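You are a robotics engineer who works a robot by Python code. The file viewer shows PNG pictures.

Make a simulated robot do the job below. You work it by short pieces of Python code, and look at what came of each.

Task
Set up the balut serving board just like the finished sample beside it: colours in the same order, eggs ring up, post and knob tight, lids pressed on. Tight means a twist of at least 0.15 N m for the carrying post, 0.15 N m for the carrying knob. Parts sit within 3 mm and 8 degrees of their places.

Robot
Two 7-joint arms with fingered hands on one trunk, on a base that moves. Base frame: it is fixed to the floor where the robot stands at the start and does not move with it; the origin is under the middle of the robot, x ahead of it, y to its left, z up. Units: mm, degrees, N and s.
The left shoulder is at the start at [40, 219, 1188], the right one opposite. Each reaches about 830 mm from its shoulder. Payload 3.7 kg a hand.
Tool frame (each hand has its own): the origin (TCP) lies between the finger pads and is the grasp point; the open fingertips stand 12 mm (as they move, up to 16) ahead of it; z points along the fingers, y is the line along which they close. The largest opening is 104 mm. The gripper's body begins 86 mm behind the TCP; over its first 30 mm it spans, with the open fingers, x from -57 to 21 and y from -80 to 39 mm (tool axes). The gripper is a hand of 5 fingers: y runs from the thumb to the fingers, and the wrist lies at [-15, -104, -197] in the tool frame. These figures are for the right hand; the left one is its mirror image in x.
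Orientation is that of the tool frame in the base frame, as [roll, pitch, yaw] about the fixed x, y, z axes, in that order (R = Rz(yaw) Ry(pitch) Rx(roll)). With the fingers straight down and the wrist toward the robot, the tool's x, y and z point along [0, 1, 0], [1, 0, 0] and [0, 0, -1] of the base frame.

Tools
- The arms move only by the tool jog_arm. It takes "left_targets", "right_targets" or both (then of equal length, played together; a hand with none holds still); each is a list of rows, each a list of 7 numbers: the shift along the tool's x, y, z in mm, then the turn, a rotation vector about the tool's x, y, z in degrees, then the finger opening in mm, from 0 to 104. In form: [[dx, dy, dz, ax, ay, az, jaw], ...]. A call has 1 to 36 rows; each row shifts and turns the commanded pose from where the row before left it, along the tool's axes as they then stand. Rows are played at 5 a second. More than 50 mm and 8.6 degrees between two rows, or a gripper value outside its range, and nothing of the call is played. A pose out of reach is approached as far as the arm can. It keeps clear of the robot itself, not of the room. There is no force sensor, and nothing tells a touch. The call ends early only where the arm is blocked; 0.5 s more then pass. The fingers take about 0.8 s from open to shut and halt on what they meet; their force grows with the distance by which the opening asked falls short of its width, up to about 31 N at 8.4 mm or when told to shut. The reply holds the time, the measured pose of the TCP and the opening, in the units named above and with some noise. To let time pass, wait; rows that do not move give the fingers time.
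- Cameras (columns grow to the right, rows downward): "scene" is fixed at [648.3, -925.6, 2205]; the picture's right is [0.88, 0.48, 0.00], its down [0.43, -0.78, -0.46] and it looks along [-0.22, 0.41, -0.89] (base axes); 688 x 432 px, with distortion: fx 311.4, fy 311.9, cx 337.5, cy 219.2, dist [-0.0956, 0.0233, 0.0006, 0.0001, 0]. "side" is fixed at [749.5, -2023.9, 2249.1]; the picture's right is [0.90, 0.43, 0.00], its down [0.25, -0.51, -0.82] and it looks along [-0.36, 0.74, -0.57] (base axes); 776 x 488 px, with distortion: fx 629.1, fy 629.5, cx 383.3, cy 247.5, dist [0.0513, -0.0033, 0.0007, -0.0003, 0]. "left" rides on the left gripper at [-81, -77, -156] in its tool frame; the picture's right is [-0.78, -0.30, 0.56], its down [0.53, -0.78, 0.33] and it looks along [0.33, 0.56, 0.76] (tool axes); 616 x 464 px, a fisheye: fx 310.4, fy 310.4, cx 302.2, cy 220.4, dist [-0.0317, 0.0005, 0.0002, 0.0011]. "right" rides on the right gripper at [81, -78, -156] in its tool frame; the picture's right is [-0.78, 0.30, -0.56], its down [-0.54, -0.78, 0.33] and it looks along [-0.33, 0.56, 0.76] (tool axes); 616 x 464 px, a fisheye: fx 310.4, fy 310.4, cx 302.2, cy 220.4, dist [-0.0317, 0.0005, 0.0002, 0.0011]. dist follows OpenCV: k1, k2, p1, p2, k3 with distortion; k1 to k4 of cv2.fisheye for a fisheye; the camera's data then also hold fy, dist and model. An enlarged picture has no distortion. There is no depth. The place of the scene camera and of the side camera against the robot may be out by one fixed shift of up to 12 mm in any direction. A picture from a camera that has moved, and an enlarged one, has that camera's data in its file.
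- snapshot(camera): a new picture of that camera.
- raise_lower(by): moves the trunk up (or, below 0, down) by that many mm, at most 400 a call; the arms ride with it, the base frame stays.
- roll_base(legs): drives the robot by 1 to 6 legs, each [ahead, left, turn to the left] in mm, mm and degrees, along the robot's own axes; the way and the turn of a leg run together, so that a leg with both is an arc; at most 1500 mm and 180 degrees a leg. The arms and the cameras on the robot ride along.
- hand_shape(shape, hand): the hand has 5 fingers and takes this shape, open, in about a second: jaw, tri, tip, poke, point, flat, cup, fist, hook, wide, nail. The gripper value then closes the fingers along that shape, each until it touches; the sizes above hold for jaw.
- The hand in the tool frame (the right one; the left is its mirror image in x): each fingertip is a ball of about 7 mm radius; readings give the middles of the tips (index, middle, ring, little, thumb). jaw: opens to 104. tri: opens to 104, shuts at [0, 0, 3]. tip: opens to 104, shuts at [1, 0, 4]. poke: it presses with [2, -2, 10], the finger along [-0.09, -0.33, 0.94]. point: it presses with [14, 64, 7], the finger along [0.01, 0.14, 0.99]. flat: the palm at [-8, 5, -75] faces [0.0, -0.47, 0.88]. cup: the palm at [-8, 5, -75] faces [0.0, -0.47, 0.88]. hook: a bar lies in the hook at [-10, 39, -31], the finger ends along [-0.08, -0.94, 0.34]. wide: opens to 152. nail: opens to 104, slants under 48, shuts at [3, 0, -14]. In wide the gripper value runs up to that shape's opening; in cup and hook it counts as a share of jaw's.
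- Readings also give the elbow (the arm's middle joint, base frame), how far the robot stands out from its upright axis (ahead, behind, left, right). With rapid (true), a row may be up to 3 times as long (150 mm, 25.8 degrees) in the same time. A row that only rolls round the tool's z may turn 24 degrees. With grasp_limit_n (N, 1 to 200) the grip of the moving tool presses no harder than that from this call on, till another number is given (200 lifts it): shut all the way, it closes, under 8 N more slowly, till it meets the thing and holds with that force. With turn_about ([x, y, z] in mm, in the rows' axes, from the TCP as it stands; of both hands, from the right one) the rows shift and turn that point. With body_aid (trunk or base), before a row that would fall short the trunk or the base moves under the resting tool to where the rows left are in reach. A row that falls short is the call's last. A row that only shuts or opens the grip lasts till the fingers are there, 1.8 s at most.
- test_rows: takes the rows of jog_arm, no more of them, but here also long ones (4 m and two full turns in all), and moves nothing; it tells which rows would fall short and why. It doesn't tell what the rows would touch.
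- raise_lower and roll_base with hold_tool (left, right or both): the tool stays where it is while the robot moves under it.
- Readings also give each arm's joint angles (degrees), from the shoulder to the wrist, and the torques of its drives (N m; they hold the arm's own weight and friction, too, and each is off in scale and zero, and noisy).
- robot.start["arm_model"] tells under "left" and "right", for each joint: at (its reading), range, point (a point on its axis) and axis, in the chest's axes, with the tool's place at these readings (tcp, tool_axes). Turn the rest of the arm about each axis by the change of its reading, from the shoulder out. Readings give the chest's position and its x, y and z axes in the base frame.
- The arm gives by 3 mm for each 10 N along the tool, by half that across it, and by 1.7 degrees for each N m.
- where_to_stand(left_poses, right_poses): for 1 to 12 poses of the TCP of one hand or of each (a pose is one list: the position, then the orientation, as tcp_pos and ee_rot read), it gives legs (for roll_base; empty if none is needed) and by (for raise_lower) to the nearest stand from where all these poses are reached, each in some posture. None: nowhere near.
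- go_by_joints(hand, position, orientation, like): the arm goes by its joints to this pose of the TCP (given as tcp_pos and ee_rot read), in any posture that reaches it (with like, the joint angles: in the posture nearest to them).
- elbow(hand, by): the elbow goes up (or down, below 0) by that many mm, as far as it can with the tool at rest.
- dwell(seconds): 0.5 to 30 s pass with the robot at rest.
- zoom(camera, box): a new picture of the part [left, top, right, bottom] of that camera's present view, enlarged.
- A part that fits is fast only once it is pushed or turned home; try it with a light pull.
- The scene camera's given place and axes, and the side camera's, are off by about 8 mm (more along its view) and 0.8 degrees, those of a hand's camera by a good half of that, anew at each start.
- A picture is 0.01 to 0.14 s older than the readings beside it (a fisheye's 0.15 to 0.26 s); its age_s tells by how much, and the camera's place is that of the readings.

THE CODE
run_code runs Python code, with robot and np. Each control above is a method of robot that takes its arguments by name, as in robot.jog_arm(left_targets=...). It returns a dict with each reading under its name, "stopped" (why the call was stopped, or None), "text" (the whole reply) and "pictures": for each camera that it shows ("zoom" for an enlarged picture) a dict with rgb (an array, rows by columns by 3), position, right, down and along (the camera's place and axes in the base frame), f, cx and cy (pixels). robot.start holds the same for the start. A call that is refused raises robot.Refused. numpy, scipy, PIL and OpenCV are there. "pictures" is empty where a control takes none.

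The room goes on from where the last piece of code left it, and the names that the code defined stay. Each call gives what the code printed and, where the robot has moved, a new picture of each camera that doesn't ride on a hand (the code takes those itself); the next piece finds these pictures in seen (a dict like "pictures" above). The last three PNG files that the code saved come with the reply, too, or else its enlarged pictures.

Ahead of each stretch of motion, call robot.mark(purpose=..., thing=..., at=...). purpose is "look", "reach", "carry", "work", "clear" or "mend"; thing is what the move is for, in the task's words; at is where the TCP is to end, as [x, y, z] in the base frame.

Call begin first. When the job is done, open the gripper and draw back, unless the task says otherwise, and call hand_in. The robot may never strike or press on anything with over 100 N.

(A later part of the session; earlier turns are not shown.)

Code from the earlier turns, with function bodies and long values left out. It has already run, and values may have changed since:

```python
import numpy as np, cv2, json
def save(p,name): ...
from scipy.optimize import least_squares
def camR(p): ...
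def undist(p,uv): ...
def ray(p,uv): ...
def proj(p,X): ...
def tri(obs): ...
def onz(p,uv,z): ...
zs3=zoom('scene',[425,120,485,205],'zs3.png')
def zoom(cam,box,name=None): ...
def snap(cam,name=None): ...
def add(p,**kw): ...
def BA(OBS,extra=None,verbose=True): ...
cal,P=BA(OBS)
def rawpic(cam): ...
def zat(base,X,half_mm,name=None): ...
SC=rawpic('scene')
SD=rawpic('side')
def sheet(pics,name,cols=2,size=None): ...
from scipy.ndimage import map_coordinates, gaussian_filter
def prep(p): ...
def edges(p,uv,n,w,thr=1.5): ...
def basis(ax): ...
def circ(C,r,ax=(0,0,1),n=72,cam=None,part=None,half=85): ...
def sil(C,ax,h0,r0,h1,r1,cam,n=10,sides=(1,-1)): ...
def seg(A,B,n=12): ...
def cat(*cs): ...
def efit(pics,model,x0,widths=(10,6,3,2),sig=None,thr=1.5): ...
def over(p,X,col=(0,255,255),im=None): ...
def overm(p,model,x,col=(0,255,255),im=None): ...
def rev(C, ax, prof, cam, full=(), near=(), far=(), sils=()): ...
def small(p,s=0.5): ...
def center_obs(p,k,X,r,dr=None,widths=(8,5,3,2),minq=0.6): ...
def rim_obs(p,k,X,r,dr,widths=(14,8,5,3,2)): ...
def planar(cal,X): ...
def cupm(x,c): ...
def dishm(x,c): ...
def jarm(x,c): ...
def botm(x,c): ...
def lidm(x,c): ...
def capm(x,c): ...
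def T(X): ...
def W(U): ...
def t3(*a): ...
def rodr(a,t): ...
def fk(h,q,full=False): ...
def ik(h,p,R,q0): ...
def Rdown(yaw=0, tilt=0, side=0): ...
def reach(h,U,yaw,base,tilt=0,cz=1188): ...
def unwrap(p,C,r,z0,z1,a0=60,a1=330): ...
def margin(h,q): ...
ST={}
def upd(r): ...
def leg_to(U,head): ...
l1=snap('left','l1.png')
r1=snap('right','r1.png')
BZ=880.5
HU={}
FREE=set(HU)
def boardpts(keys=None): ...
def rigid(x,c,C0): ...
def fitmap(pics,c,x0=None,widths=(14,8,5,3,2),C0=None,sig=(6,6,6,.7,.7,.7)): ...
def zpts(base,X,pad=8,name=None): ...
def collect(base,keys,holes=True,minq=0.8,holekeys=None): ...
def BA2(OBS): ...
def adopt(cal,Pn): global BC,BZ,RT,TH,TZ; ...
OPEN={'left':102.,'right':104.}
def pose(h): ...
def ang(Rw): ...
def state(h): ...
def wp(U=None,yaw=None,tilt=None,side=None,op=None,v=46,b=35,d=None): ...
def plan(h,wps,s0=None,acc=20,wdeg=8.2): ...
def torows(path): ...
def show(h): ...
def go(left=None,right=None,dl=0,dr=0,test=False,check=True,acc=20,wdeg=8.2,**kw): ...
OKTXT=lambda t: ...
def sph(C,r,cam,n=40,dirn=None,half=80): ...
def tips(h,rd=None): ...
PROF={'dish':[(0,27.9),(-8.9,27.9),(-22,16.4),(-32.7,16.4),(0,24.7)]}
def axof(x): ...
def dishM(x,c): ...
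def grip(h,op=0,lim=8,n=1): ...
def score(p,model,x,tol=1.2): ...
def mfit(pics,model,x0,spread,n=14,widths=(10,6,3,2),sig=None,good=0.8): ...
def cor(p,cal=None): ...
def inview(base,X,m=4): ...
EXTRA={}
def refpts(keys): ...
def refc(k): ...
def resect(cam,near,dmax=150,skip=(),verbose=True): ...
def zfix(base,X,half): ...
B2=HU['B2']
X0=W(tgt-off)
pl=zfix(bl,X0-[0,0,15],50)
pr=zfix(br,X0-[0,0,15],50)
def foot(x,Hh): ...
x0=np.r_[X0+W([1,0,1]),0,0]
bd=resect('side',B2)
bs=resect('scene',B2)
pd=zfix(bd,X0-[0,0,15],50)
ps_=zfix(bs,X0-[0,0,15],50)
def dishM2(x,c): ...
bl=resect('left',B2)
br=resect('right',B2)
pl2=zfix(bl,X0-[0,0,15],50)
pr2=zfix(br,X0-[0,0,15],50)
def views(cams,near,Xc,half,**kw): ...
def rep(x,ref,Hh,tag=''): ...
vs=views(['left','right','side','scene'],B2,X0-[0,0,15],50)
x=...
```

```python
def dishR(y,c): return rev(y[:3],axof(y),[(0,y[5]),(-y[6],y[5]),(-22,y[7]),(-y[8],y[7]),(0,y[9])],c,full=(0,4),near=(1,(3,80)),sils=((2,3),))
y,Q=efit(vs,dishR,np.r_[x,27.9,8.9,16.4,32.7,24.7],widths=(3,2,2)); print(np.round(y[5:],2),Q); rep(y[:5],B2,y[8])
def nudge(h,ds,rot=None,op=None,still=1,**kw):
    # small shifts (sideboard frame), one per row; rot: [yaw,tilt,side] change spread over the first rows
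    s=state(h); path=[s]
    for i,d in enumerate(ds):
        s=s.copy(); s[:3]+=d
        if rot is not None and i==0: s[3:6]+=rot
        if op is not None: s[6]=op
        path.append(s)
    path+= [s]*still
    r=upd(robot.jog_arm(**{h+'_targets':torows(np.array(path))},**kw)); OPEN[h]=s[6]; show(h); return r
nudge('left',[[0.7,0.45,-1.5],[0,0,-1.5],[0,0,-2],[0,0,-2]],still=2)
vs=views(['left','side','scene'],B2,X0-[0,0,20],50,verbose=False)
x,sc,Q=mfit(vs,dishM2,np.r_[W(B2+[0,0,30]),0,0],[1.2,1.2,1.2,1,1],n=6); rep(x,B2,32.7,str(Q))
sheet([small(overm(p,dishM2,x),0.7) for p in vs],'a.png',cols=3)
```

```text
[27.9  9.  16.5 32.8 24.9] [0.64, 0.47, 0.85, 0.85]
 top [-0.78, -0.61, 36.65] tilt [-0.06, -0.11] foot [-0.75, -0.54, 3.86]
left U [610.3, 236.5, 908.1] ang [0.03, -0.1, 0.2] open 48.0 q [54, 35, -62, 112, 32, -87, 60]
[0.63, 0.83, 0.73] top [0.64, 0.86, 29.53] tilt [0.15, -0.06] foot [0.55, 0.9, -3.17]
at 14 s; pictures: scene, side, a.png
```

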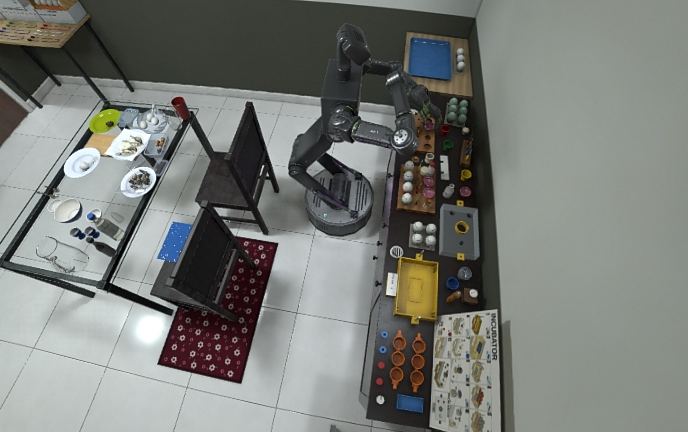

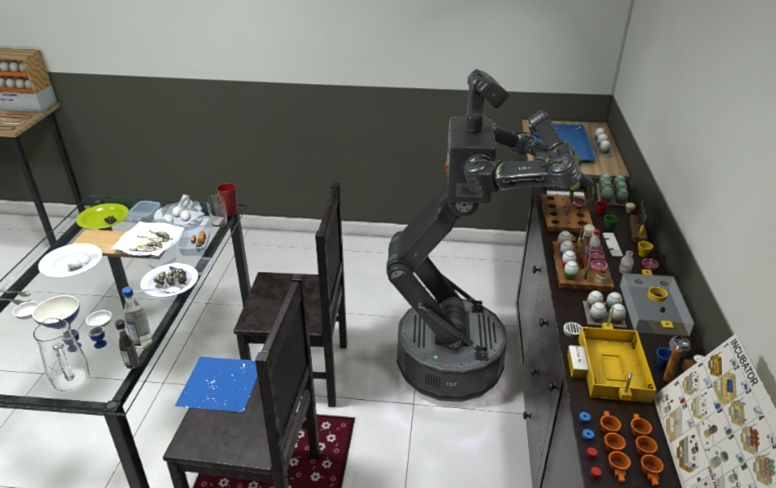

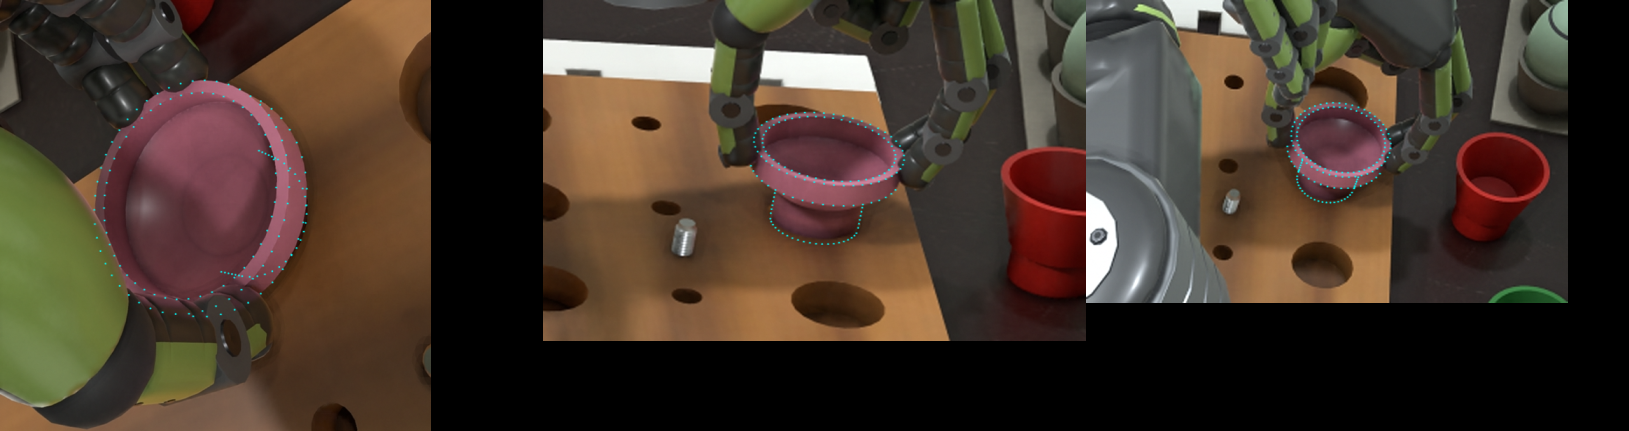

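```python
def handsph(h,w):
    t=w/2+7; k=min(1,t/59.); S=[]
    S+=[(0,-t,3,8),(0,-t-3,-14,11),(0,-t*0.6-16,-35,11),(0,-t*0.3-28,-60,17),(0,-48,-85,21)]
    for x in(9,-9): S+=[(x,t,4,7),(x,t*0.8+18,-12,8.5),(x,t*0.55+33,-36,9.5),(x,t*0.25+32,-60,9.5),(x,30,-85,12)]
    for x in(-26,-40): S+=[(x,-6,-58,8),(x,12,-45,9),(x,32,-52,9),(x,28,-80,11)]
    for x in(3,-18,-39): S+=[(x,5,-98,19),(x,-25,-112,20),(x,-55,-125,20)]
    S+=[(-15,-75,-160,42),(-15,-104,-197,55),(81,-78,-163,24),(50,-85,-172,12)]
    S=np.array(S,float)
    if h=='left': S[:,0]*=-1
    return S
OB={}
def setob(k,U,r,top): OB[k]=(U[0],U[1],r,top)
for k,r in dict(red=26,green=26,yellow=26,blue=26,dish2=28,jar=21,lid=21,cap=11,knob=19,fan=31,thermo=20,pin=4).items(): U=T(P[k]); setob(k,U,r,U[2]+1)
U=T(P['bottle']); setob('bottle',U,21,U[2]-25); setob('bottle_n',U,12,U[2])
U=T(P['post']); setob('post',U,13,U[2])
for k in('e1','e2','e3','e4'): U=T(P[k]); setob(k,U,22,U[2]+6)
for k in'ybgr': U=T(P[k+'_top']); setob('sp_'+k,U,11,U[2])
U=T(P['s_knob']); setob('s_post',U,20,U[2]); U=T(P['s_cap']); setob('s_bottle',U,16,U[2]); U=T(P['s_lid']); setob('s_jar',U,21,U[2])
for i in range(4):
    setob(f's_egg{i}',T(P['s_egg'])+[0,-65.6*i,0],26,947); setob(f's_sp{i}',T(P['s_spoon'])+[0,-65.6*i,0],11,978)
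for i in(1,2): setob(f's_dish{i}',T(P['s_cap'])+[0,-65.6*i,0],28,902)
for i in range(3):
    for j in range(2):
        setob(f'g_egg{i}{j}',[738+62*j,345+62*i],27,921)
BOX={'greylid':(690,870,-520,-255,907),'tray':(500,675,-830,-572,911),'woodtable':(430,900,560,1000,900),'poster':(700,900,-1200,-800,1100),'rack':(800,850,20,190,881),'board':(461,647,66,338,879),'sboard':(472,658,-313,-41,879)}
WALL=884
def clear(h,path,skip=(),n=4):
    best={}
    dense=np.vstack([a+(b-a)*np.linspace(0,1,4,endpoint=False)[:,None] for a,b in zip(path[:-1],path[1:])]+[path[-1:]]) if len(path)>1 else path
    for s in dense:
        S=handsph(h,max(s[6],WID[h])); C=s[:3]+S[:,:3]@Rdown(*s[3:6]).T; r=S[:,3]; ds={}
        if HELD[h]: 
            rr,lo=HELD[h]; C=np.vstack([C,[s[:3]+[0,0,-lo+rr]]]); r=np.r_[r,rr]
        for k,(u,v,R,top) in OB.items():
            if k in skip: continue
            a=np.hypot(C[:,0]-u,C[:,1]-v)-R; b=C[:,2]-top; ds[k]=(np.where((a>0)&(b>0),np.hypot(a,b),np.maximum(a,b))-r).min()
        for k,(u0,u1,v0,v1,top) in BOX.items():
            if k in skip: continue
            ds[k]=(np.linalg.norm(np.maximum(0,np.c_[np.maximum(u0-C[:,0],C[:,0]-u1),np.maximum(v0-C[:,1],C[:,1]-v1),C[:,2]-top]),axis=1)-r).min()
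        ds['wall']=(WALL-C[:,0]-r).min()
        for k,d in ds.items(): best[k]=min(best.get(k,1e9),d)
    return [(k,round(float(d))) for k,d in sorted(best.items(),key=lambda a:a[1])[:n]]
WID={'left':0,'right':0}; HELD={'left':None,'right':None}
nudge('left',[[-0.3,-0.5,-2.5],[0,0,-2.5],[0,0,-2.3]],still=0)
robot.mark(purpose='clear',thing='pink dish',at=W([609,235,950]).tolist())
grip('left',68,8)
vs=views(['left','side','scene'],B2,X0-[0,0,25],50,verbose=False)
x,sc,Q=mfit(vs,dishM,np.r_[W(B2+[0,0,22]),0,0],[1.2,1.2,1.2,1,1],n=6); rep(x,B2,32.7,str(Q))
im=overm(vs[1],dishM,x); S=handsph('left',68); s=state('left'); C=W(s[:3]+S[:,:3]@Rdown(*s[3:6]).T)
zz=zfix(SD,W(s[:3]+[0,0,50]),110); im2=None
for c,r_ in zip(C,S[:,3]): im2=over(zz,sph(c,r_,cor(zz)['position'],n=24)[0],im=im2)
sheet([im,im2],'a.png')
```

```text
left U [609.5, 234.7, 899.5] ang [0.03, -0.2, 0.2] open 48.0 q [54, 35, -62, 111, 32, -86, 60]
left U [609.7, 234.7, 900.0] ang [0.03, -0.1, 0.2] open 68.8 q [54, 35, -62, 111, 32, -86, 60]
  tips [-8.1, 41.5, 4.5] [7.6, 42.1, 3.6] [0.9, -41.9, 2.1]
[0.89, 0.94, 0.98] top [-0.5, -0.8, 19.96] tilt [-0.02, -0.15] foot [-0.49, -0.72, -12.74]
at 16 s; pictures: scene, side, a.png
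```

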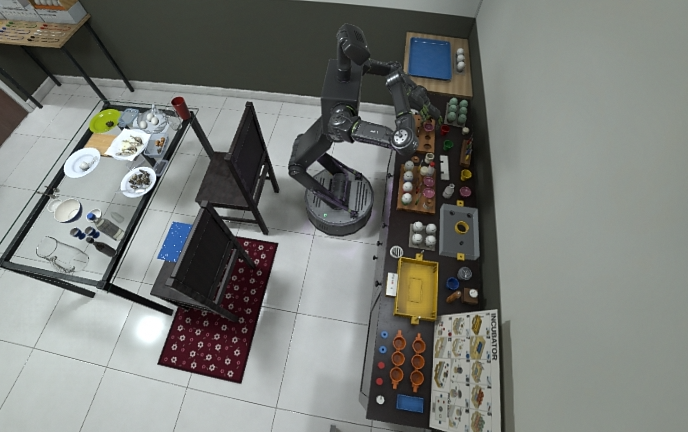

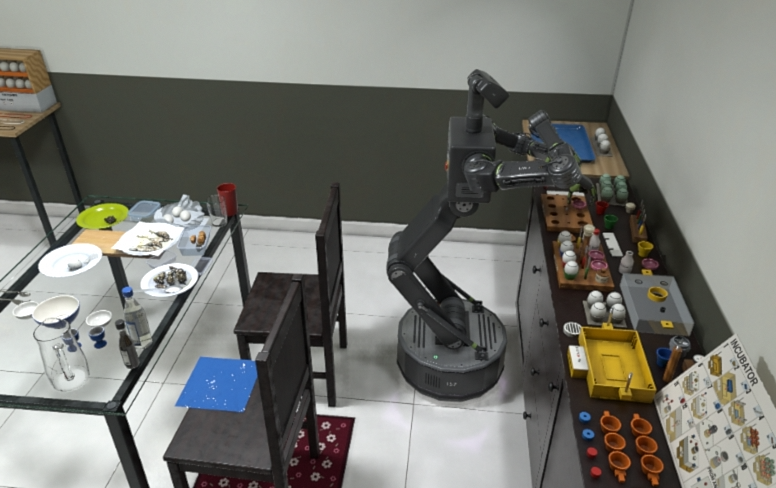

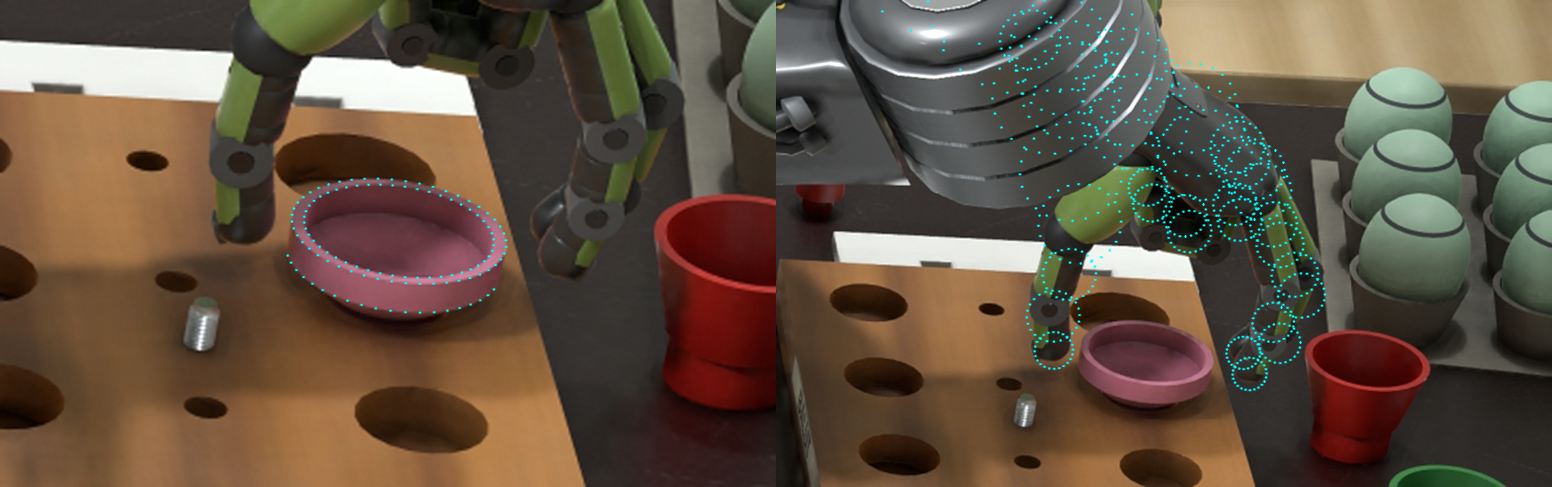

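```python
FREE.discard('B2'); setob('dish1',HU['B2'],28,899.5); EXTRA['dish1']=(np.array(x[:3]),27.9)
def go(left=None,right=None,dl=0,dr=0,test=False,acc=20,wdeg=8.2,still=2,skip=(),minc=2,**kw):
    R={};PP={}
    for h,w,dly in(('left',left,dl),('right',right,dr)):
        if w is None: continue
        PP[h]=plan(h,w,acc=acc,wdeg=wdeg); R[h]=[[0,0,0,0,0,0,float(OPEN[h])]]*dly+torows(PP[h])
        c=clear(h,PP[h],skip); 
        if test or c[0][1]<8: print(h,'clearance',c)
        if c[0][1]<minc and not test: raise RuntimeError('too close')
    n=max(len(r) for r in R.values())
    # hand against hand
    def at(h,i):
        s=PP[h][int(np.clip(i-(dl if h=='left' else dr),0,len(PP[h])-1))] if h in PP else state(h)
        S=handsph(h,max(s[6],WID[h])); return s[:3]+S[:,:3]@Rdown(*s[3:6]).T,S[:,3]
    hh=1e9
    for i in range(n+1):
        (A,ra),(B,rb)=at('left',i),at('right',i); hh=min(hh,(np.linalg.norm(A[:,None]-B[None],axis=2)-ra[:,None]-rb[None]).min())
    if test or hh<40: print('hand to hand',round(hh))
    if hh<15 and not test: raise RuntimeError('hands too close')
    n+=still
    for h in R: R[h]=R[h]+[[0,0,0,0,0,0,R[h][-1][6]]]*(n-len(R[h]))
    if test or n>5:
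        t=robot.test_rows(**{h+'_targets':R[h][:36] for h in R})
        if test: print(n,t['text'].split('\n')[0] if OKTXT(t['text']) else t['text']); return PP
        if not OKTXT(t['text']): print('NOT PLAYED:',t['text']); raise RuntimeError('rows fall short')
    for i in range(0,n,36):
        r=upd(robot.jog_arm(**{h+'_targets':R[h][i:i+36] for h in R},**kw))
        if r.get('stopped'): break
    for h in R:
        OPEN[h]=R[h][-1][6]; show(h); e=state(h)[:6]-PP[h][-1][:6]
        if np.abs(e).max()>0.6: print('  off by',np.round(e,1).tolist())
    return r
CP=T(P['cap']); BT=T(P['bottle']); print(CP,BT)
robot.mark(purpose='reach',thing='vinegar bottle and its red cap',at=W([BT[0],BT[1],900]).tolist())
r=upd(robot.hand_shape(shape='tri',hand='right')); OPEN['right']=102
L=[wp(d=[0,0,55],b=25),wp([CP[0],CP[1],955],-10,0,0,40,b=25),wp([CP[0],CP[1],897],v=25)]
Rr=[wp([BT[0],BT[1],1090],-45,0,0,62,b=70),wp([BT[0],BT[1],925],v=35)]
go(left=L,right=Rr,test=True,skip=('bottle','bottle_n'));
save({'rgb':np.zeros((8,8,3))},'a.png')
```

```text
[491.6 432.3 875.9] [ 723.7 -177.3  936.7]
left clearance [('dish1', 4), ('board', 10), ('red', 13), ('cap', 15)]
right clearance [('greylid', 39), ('dish2', 42), ('s_dish1', 46), ('sboard', 50)]
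hand to hand 96
15 every row is in reach
at 17 s; pictures: scene, side, a.png
```

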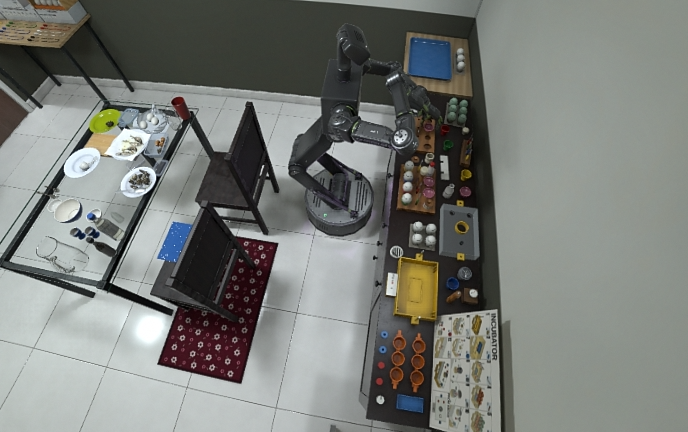

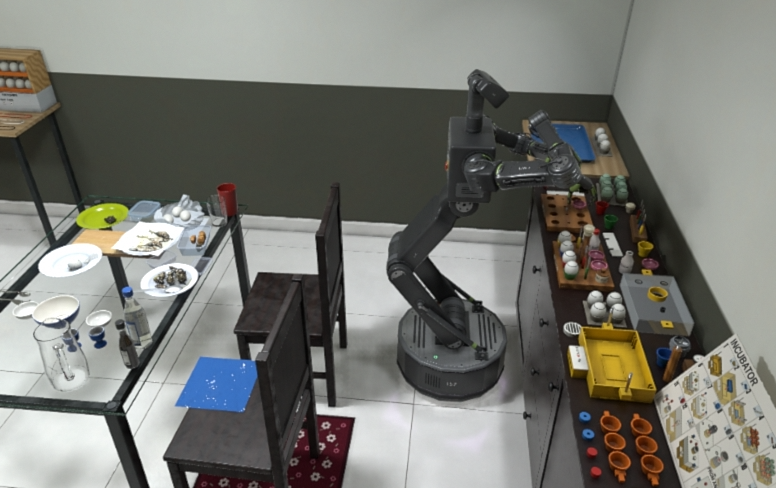

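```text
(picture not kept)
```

```python
go(left=L,right=Rr,skip=('bottle','bottle_n'))
PROF['bottle']=[(0,11.5),(-16.7,11.5),(-33.8,20.9),(-82.3,20.9),(0,8.8)]
def botM(x,c): return rev(x[:3],axof(x),PROF['bottle'],c,full=(0,4),near=(3,),sils=((0,1),(2,3)))
PROF['cap']=[(0,11.0),(-13.1,11.0),(1.5,9.3),(-17,7.8),(-21.5,7.8)]
def capM(x,c): return rev(x[:3],axof(x),PROF['cap'],c,full=(0,2),near=((1,80),),sils=((0,1),))
bl=snap('left'); br=snap('right'); zc=zat(bl,P['cap']-[0,0,8],32); zb=zat(br,P['bottle']-[0,0,35],60)
xc,sc,Q=mfit([zc],capM,P['cap'],[1.5,1.5,1],n=8); print('cap',T(xc),sc)
xb,sc,Q=mfit([zb],botM,P['bottle'],[1.5,1.5,1],n=8); print('bottle',T(xb),sc)
im=overm(zb,botM,xb); tp=tips('right')
for i in (0,1,4): im=over(zb,sph(tp[i],7,cor(zb)['position'])[0],(255,255,0),im=im)
im1=overm(zc,capM,xc); tp=tips('left')
for i in (0,1,4): im1=over(zc,sph(tp[i],7,cor(zc)['position'])[0],(255,255,0),im=im1)
sheet([im1,im],'a.png')
```

```text
left clearance [('dish1', 4), ('board', 10), ('red', 13), ('cap', 15)]
left U [492.0, 432.7, 898.4] ang [-9.97, -0.0, 0.2] open 40.2 q [34, 86, -53, 129, 51, -48, 42]
  off by [0.4, 0.4, 1.4, 0.0, -0.0, 0.2]
right U [723.1, -177.2, 925.3] ang [-44.87, -0.1, 0.3] open 62.4 q [91, 42, -102, 85, -126, 80, -82]
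cap [491.6 432.8 875.4] 0.66
bottle [ 724.3 -175.9  936.1] 0.77
at 21 s; pictures: scene, side, a.png
```

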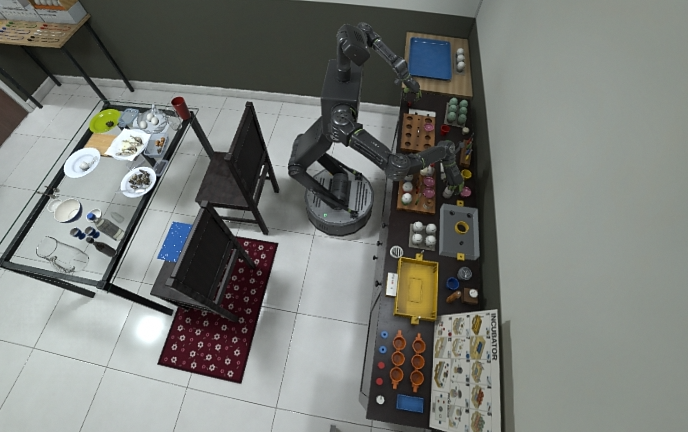

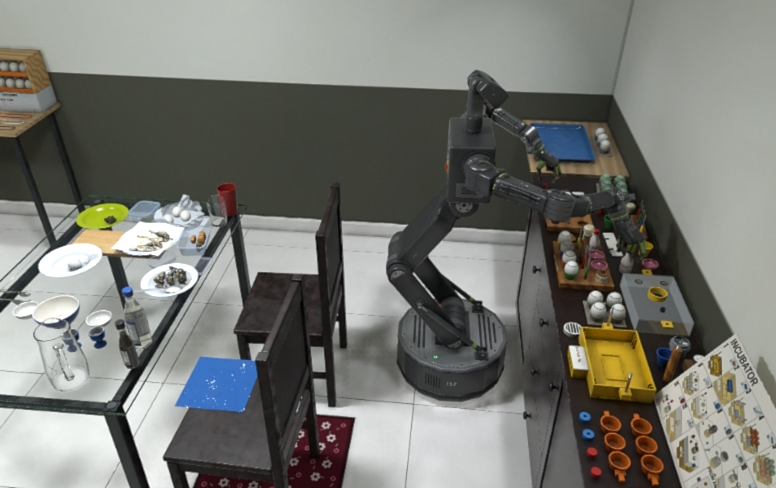

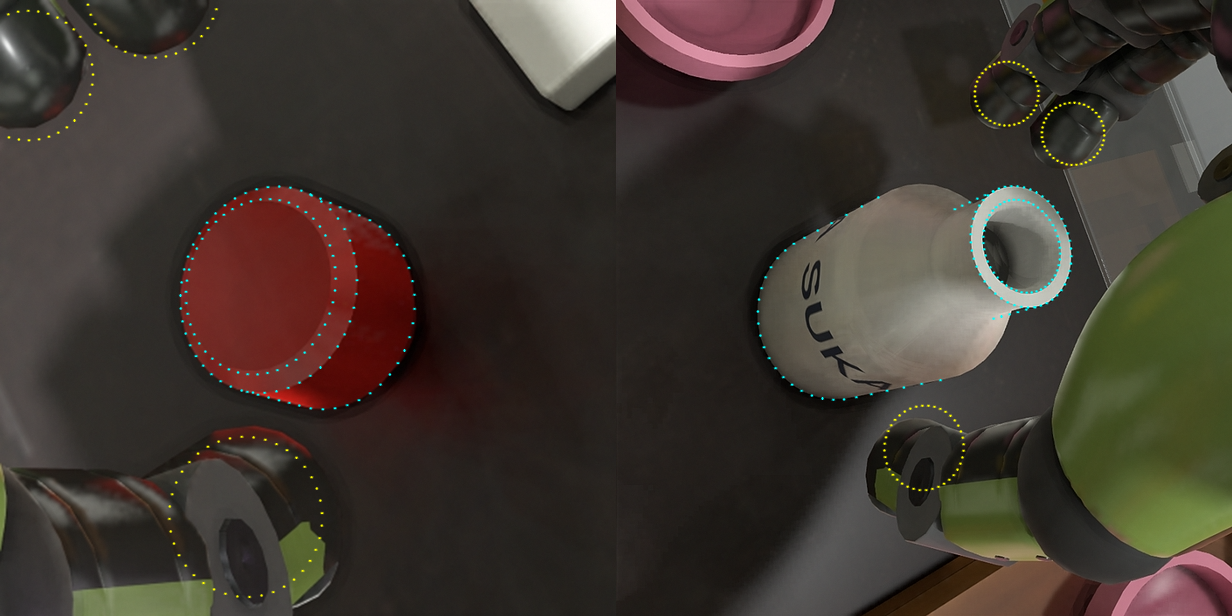

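```python
C_=T(xc); B_=T(xb)
go(left=[wp([C_[0],C_[1],C_[2]-3.3],op=34,v=18)],right=[wp([B_[0],B_[1],B_[2]-39],op=54,v=18)],still=0,skip=('bottle','bottle_n','cap'))
r=upd(robot.jog_arm(left_targets=[[0,0,0,0,0,0,0]]*2,right_targets=[[0,0,0,0,0,0,0]]*2,grasp_limit_n=12)); OPEN['left']=OPEN['right']=0
for h in('left','right'): show(h); print(ST[h+'_fingertips'])
bl=snap('left'); br=snap('right'); zc=zat(bl,xc-[0,0,8],32); zb=zat(br,xb-[0,0,35],60)
xc2,sc,Q=mfit([zc],capM,np.r_[xc,0,0],[1.5,1.5,1,2,2],n=12); print('cap',T(xc2[:3]),xc2[3:],sc)
xb2,sc,Q=mfit([zb],botM,np.r_[xb,0,0],[1.5,1.5,1,1,1],n=12); print('bottle',T(xb2[:3]),xb2[3:],sc)
sheet([overm(zc,capM,xc2),overm(zb,botM,xb2)],'a.png')
```

```text
left U [492.6, 431.4, 871.3] ang [-9.97, -0.0, 0.2] open 34.8 q [32, 85, -54, 127, 46, -45, 45]
  off by [1.0, -1.4, -0.8, 0.0, 0.0, 0.0]
right U [724.3, -174.3, 899.0] ang [-44.87, -0.1, 0.2] open 52.7 q [88, 41, -103, 83, -128, 78, -81]
  off by [0.1, 1.6, 1.9, -0.0, -0.0, -0.1]
left U [492.8, 431.5, 871.4] ang [-9.97, -0.0, 0.2] open 17.1 q [32, 85, -54, 127, 46, -45, 45]
[[-8.2, 12.3, 4.2], [9.7, 15.3, 3.1], [25.3, -6.6, -61.3], [36.1, -6.1, -67.6], [-0.1, -15.3, 2.0]]
right U [724.4, -174.2, 899.3] ang [-44.87, -0.1, 0.2] open 35.5 q [88, 41, -103, 83, -128, 78, -81]
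[[8.8, 24.3, 4.6], [-8.3, 25.3, 4.0], [-24.0, -6.8, -62.7], [-35.6, -7.7, -68.4], [-0.3, -25.9, 2.6]]
cap [487.2 430.1 884.6] [1.6 4.1] 0.51
bottle [ 722.5 -173.   935.1] [-0.1 -0.1] 0.61
at 24 s; pictures: scene, side, a.png
```

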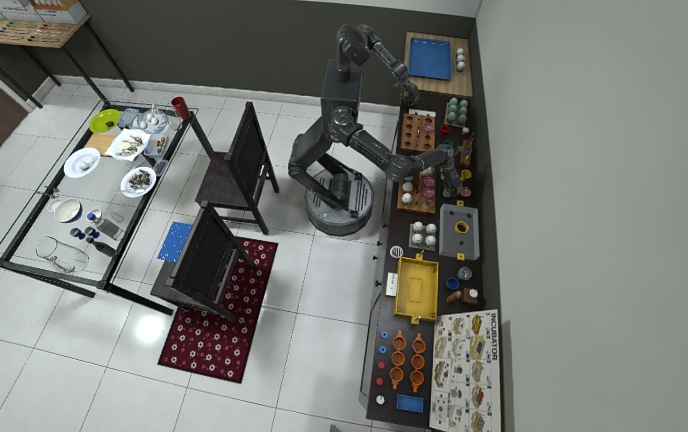

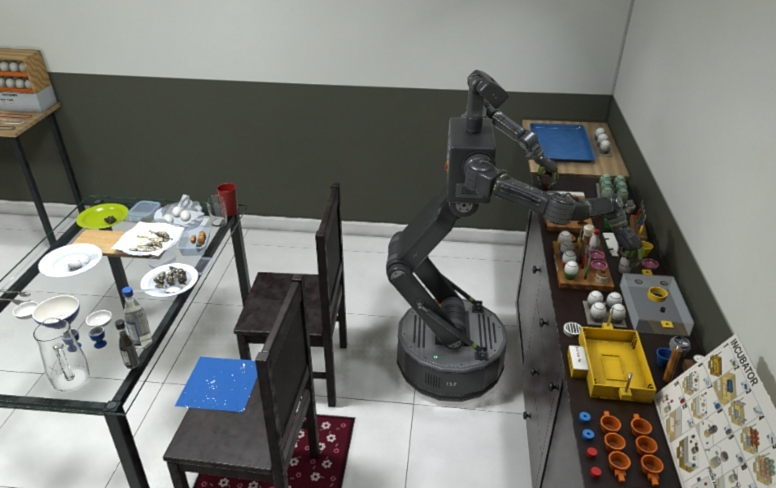

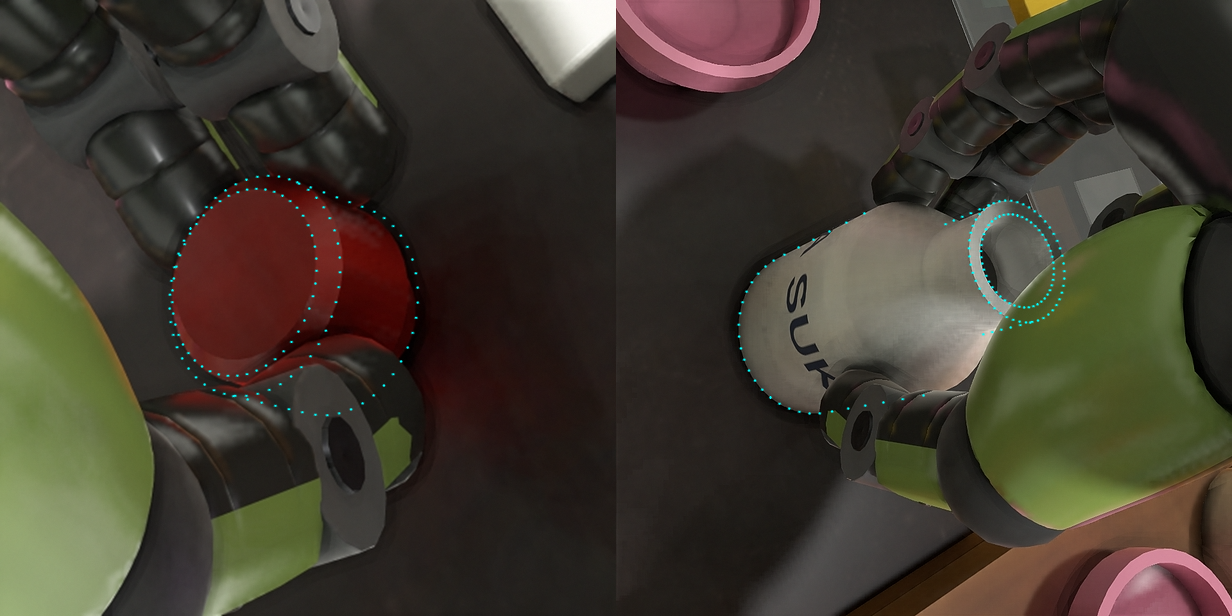

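```python
for k in('bottle','bottle_n','cap'): OB.pop(k)
def inhand(h,X): s=state(h); return Rdown(*s[3:6]).T@(T(X)-s[:3])
WID.update(left=20,right=42); HELD.update(left=(8,17),right=(21,46))
ih=inhand('right',xb2[:3]); print(ih)
B1=HU['B1']; tgt=B1+[0,0,82.3+4.5]-Rdown(30)@ih
robot.mark(purpose='carry',thing='vinegar bottle',at=W(tgt-[0,0,18]).tolist())
L=[wp(d=[0,0,70],v=30,b=30),wp([545,500,1000],-5)]
Rr=[wp(d=[0,0,80],v=30,b=35),wp([tgt[0]+8,tgt[1]-5,975],30,0,0,b=25),wp(tgt,v=20)]
go(left=L,right=Rr,skip=('board',))
Xt=W(B1+[0,0,86.8])
vs=views(['right','left','side','scene'],B1,Xt-[0,0,45],60)
x,sc,Q=mfit(vs,botM,np.r_[Xt,0,0],[1.2,1.2,1.2,1,1],n=8); rep(x,B1,82.3,str(Q))
sheet([small(overm(p,botM,x),0.8) for p in vs],'a.png')
```

```text
[ -0.3  -2.2 -35.8]
left U [544.8, 501.5, 1000.1] ang [-5.27, 0.0, 0.0] open 16.9 q [50, 86, -46, 116, 75, -61, 25]
  off by [-0.2, 1.5, 0.1, -0.3, 0.0, -0.2]
right U [610.5, 300.9, 927.3] ang [29.83, 0.0, 0.1] open 35.3 q [83, -6, -93, 75, -128, 65, -118]
  off by [0.3, -1.5, -2.6, -0.2, 0.0, 0.1]
  right fix [-1.13, -0.44, -1.46, 0.13, 0.02, -0.02] ['B1', 'B3', 'C1', 'C2', 'S1', 'S2', 'dish1']
  left fix [-0.4, 0.38, -0.42, -0.17, 0.12, -0.11] ['B1', 'C1', 'S1', 'S2', 'dish1']
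  side fix [0.21, -0.81, 0.29, -0.02, -0.03, 0.01] ['B1', 'B3', 'C1', 'C2', 'S1', 'S2', 'S3', 'dish1']
  scene fix [0.48, -2.63, 2.6, -0.05, -0.05, -0.03] ['B1', 'B3', 'C1', 'S1', 'dish1']
[0.56, 0.72, 0.58, 0.66] top [1.4, -0.92, 86.97] tilt [-0.42, 0.4] foot [2.01, -1.5, 4.68]
at 28 s; pictures: scene, side, a.png
```

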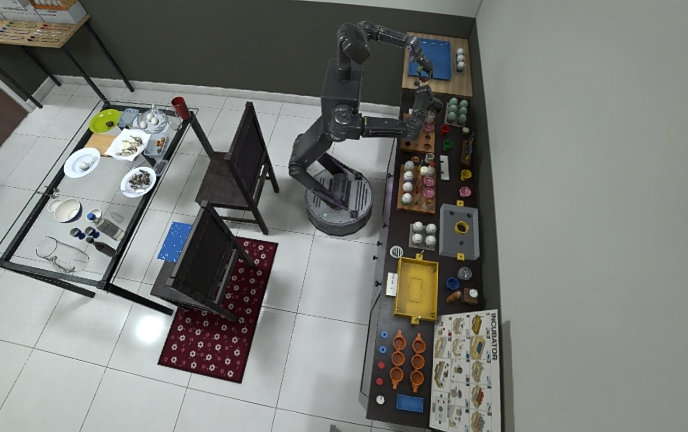

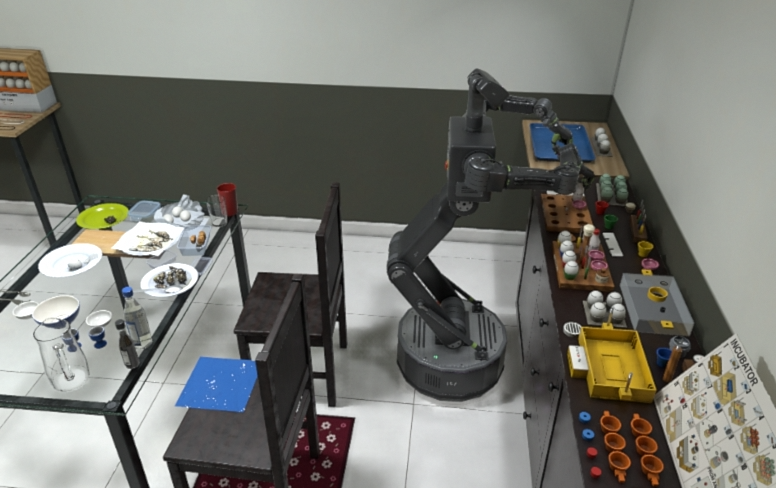

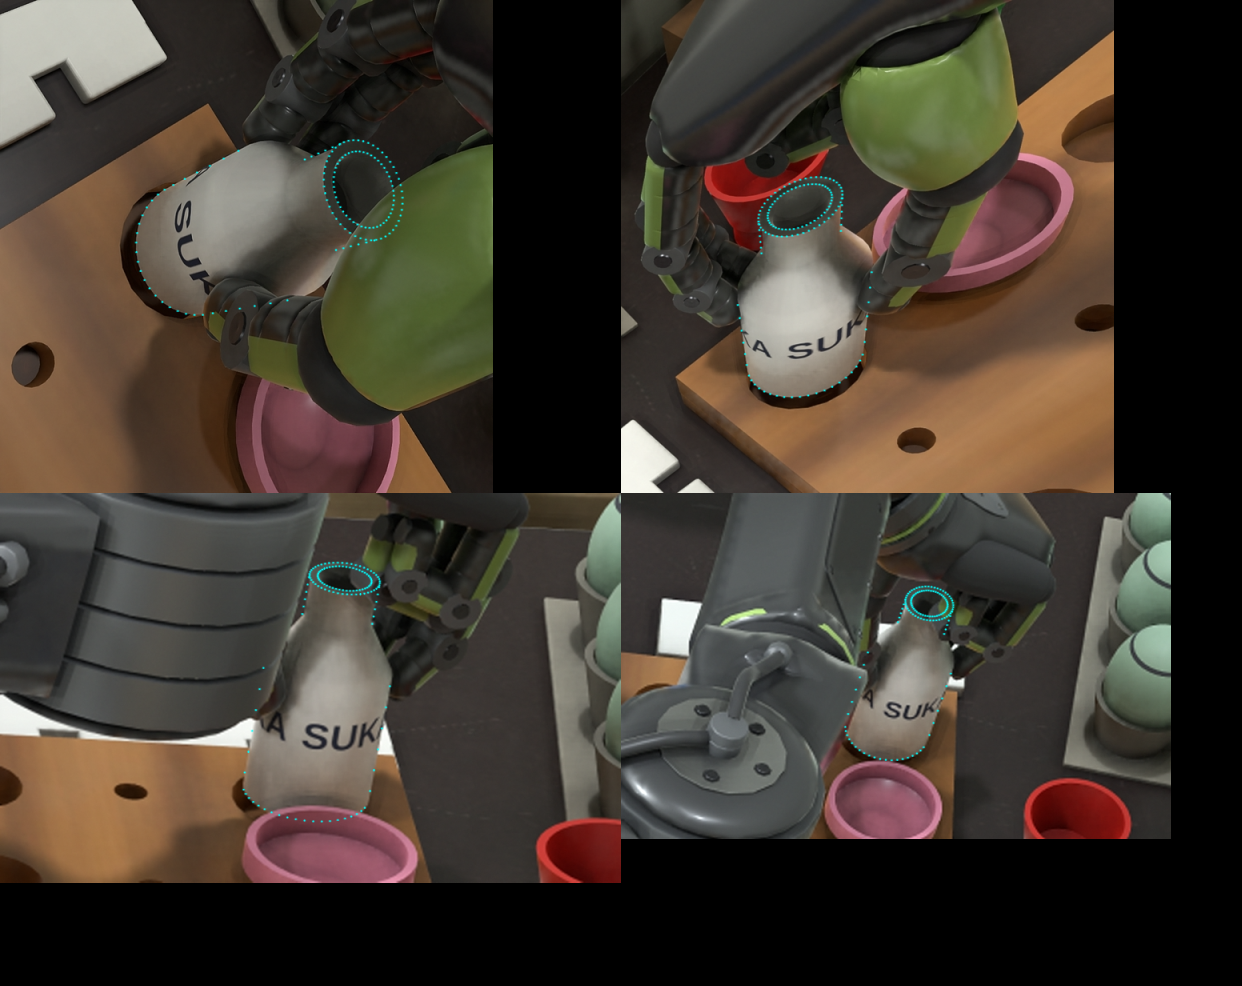

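```python
def meas(model,Hh,ref,x0,cams,half=55,zoff=None,spread=(1,1,1,.7,.7),n=6,img=True,sig=None,**kw):
    Xc=np.array(x0[:3])-[0,0,Hh/2 if zoff is None else zoff]
    vs=views(cams,ref,Xc,half,verbose=False,**kw)
    x,sc,Q=mfit(vs,model,x0,list(spread),n=n,sig=sig); rep(x,ref,Hh,str(dict(zip(cams,Q))))
    if img: sheet([small(overm(p,model,x),0.62) for p in vs],'a.png',cols=4 if len(vs)>2 else 2)
    return x,vs
def shift(x,d): x=np.array(x,float); x[:3]+=W(d); return x
d=np.array([-2.0,1.5,-2.7]); nudge('right',[d*[0.6,0.6,0.4],d*[0.4,0.4,0.6]],still=2)
x,vs=meas(botM,82.3,B1,shift(x,d),['right','left','side','scene'],60)
```

```text
right U [608.0, 303.4, 924.6] ang [29.83, 0.0, 0.1] open 35.3 q [83, -6, -94, 75, -128, 65, -118]
{'right': 0.6, 'left': 0.81, 'side': 0.52, 'scene': 0.61} top [-0.85, 0.68, 84.16] tilt [-0.52, 0.37] foot [-0.11, 0.15, 1.87]
at 29 s; pictures: scene, side, a.png
```

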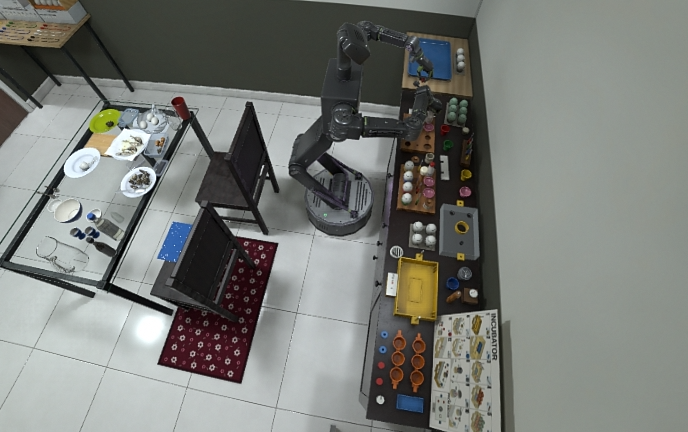

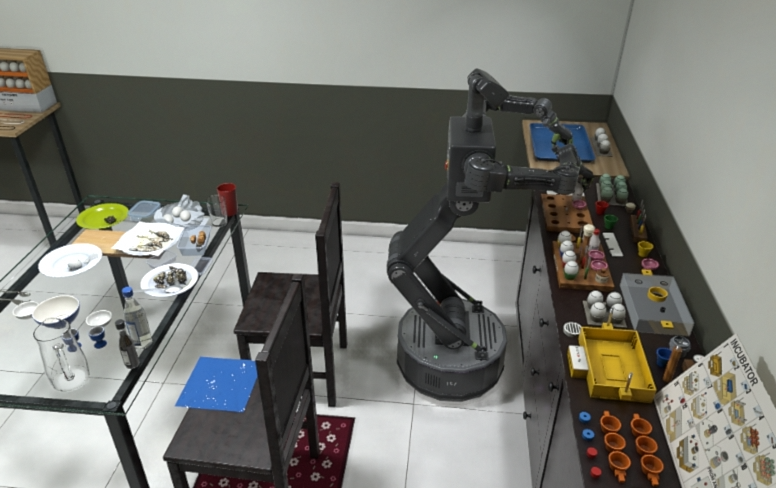

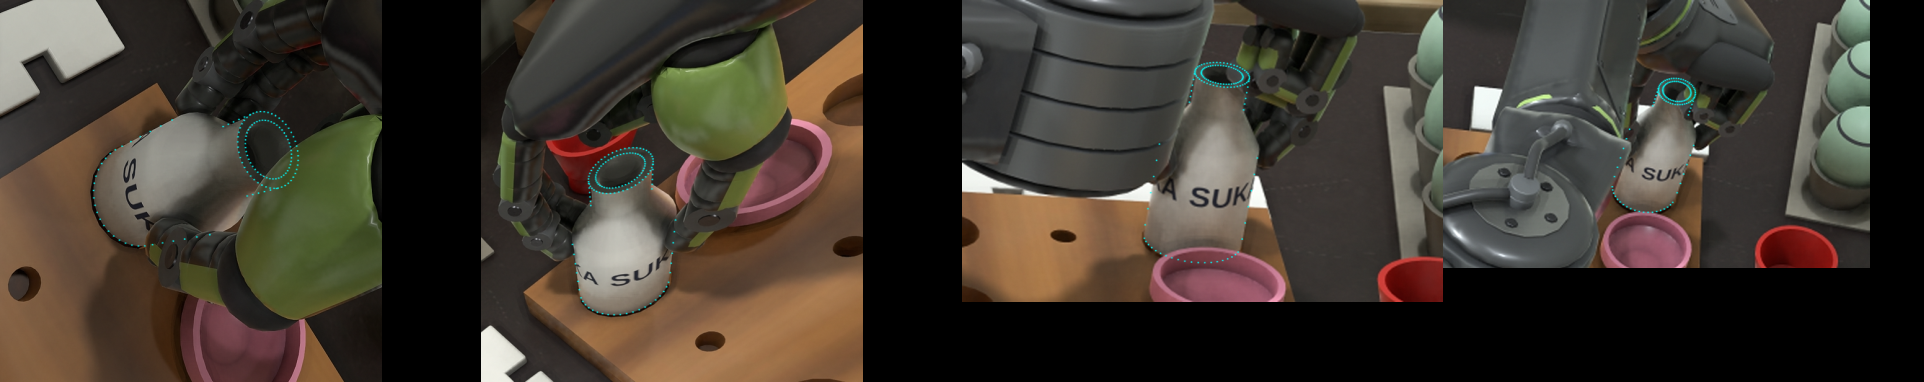

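```python
nudge('right',[[0.1,-0.1,-2],[0,0,-3],[0,0,-4],[0,0,-4],[0,0,-2]],still=1)
x,vs=meas(botM,82.3,B1,shift(x,[0,0,-15]),['right','left','side'],60,img=False)
if foot(x,82.3)[2]-BZ<-11:
    robot.mark(purpose='clear',thing='vinegar bottle',at=W([609,300,1000]).tolist())
    grip('right',58,12)
    x,vs=meas(botM,82.3,B1,x,['right','left','side'],60)
```

```text
right U [610.1, 303.6, 910.7] ang [29.63, -0.0, 0.1] open 35.1 q [82, -6, -95, 74, -130, 64, -117]
{'right': 0.47, 'left': 0.66, 'side': 0.47} top [-0.55, 0.11, 70.25] tilt [-0.9, 0.39] foot [0.75, -0.44, -12.04]
right U [608.4, 301.5, 910.0] ang [29.63, -0.0, 0.1] open 58.0 q [82, -6, -95, 74, -130, 64, -117]
  tips [9.1, 36.1, 3.4] [-9.4, 36.5, 4.3] [0.5, -37.5, 2.7]
{'right': 0.49, 'left': 0.71, 'side': 0.51} top [-0.1, -0.26, 69.99] tilt [-0.58, -0.01] foot [0.74, -0.25, -12.3]
at 32 s; pictures: scene, side, a.png
```

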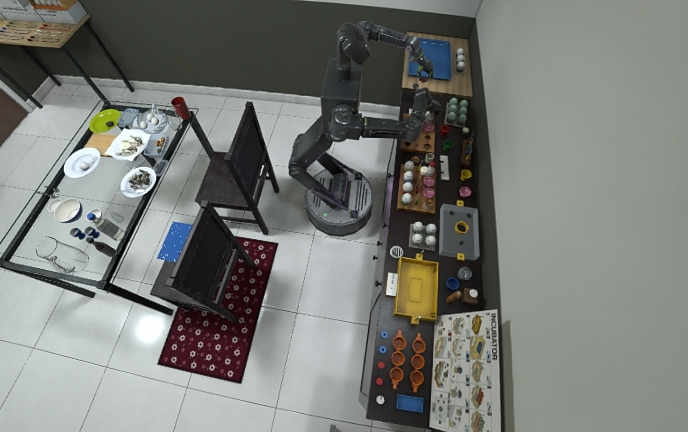

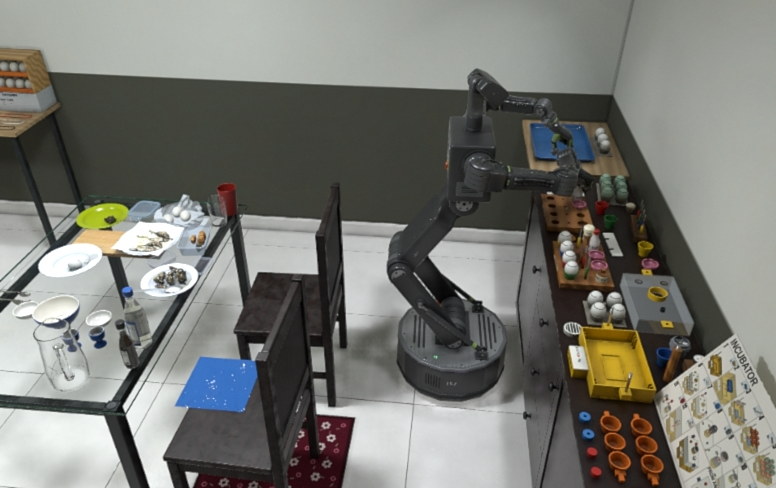

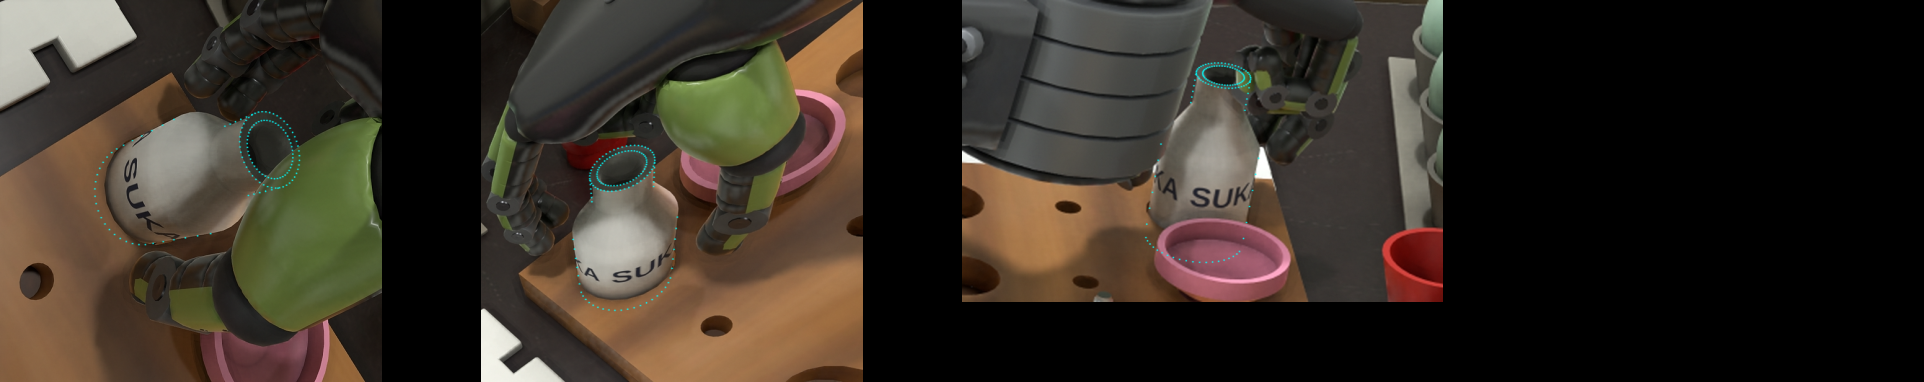

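```python
FREE.discard('B1'); XB=x.copy(); setob('bottle',B1,21,BZ+42); setob('bottle_n',B1,12,BZ+70); WID['right']=0; HELD['right']=None
def linepts(p,cols,r0,r1):
    g=gaussian_filter(np.asarray(p['rgb']).astype(float).mean(2),1.2); out=[]
    for c in cols:
        s=g[r0:r1,c]; k=np.argmin(np.gradient(s)); out.append((c,r0+k))
    return out
pa=linepts(l1,[300,340,380,420],5,125); pb=linepts(r1,[260,300,340],20,130); print(pa,pb)
g=gaussian_filter(np.asarray(zs3['rgb']).astype(float).mean(2),2); pc=[(480+np.argmax(np.gradient(g[r,480:600])),r) for r in(20,200,400)]; print(pc)
def wres(y):
    out=[]
    for p,pts in((l1,pa),(r1,pb),(zs3,pc)):
        for uv in pts:
            o,d=ray(cor(p),uv); o=T(o); d=T(d); n=np.cross(d,[0,1,0]); n/=np.linalg.norm(n); out.append((np.array([y[0],0,y[1]])-o)@n)
    return out
s=least_squares(wres,[885,1000],loss='soft_l1'); print(s.x,s.fun)
bl=snap('left'); s_=state('left'); Xc=W(s_[:3]+[-1,1,4]); zc=zat(bl,Xc-[0,0,8],30); zd=zat(SD,Xc-[0,0,8],30); zs=zat(SC,Xc-[0,0,8],30)
br=snap('right'); print(proj(cor(br),Xc))
xc3,sc,Q=mfit([zc],capM,np.r_[Xc,0,0],[1,1,0.6,1.5,1.5],n=14,sig=[3,3,1,3,3]); print(inhand('left',xc3[:3]),xc3[3:],sc)
sheet([overm(zc,capM,xc3),overm(zd,capM,xc3)],'a.png')
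```

```text
[(300, np.int64(60)), (340, np.int64(33)), (380, np.int64(7)), (420, np.int64(47))] [(260, np.int64(29)), (300, np.int64(59)), (340, np.int64(92))]
[(np.int64(514), 20), (np.int64(527), 200), (np.int64(542), 400)]
[ 896.8 1007.3] [-1.1 -0.1 -1.5 86.6  0.4  0.4  0.2 -0.2  0.  -0.2]
[[101.6 -72.2]]
[ -1.7  -2.8 -10.8] [4.7 1.8] 0.48
at 32 s; pictures: a.png
```

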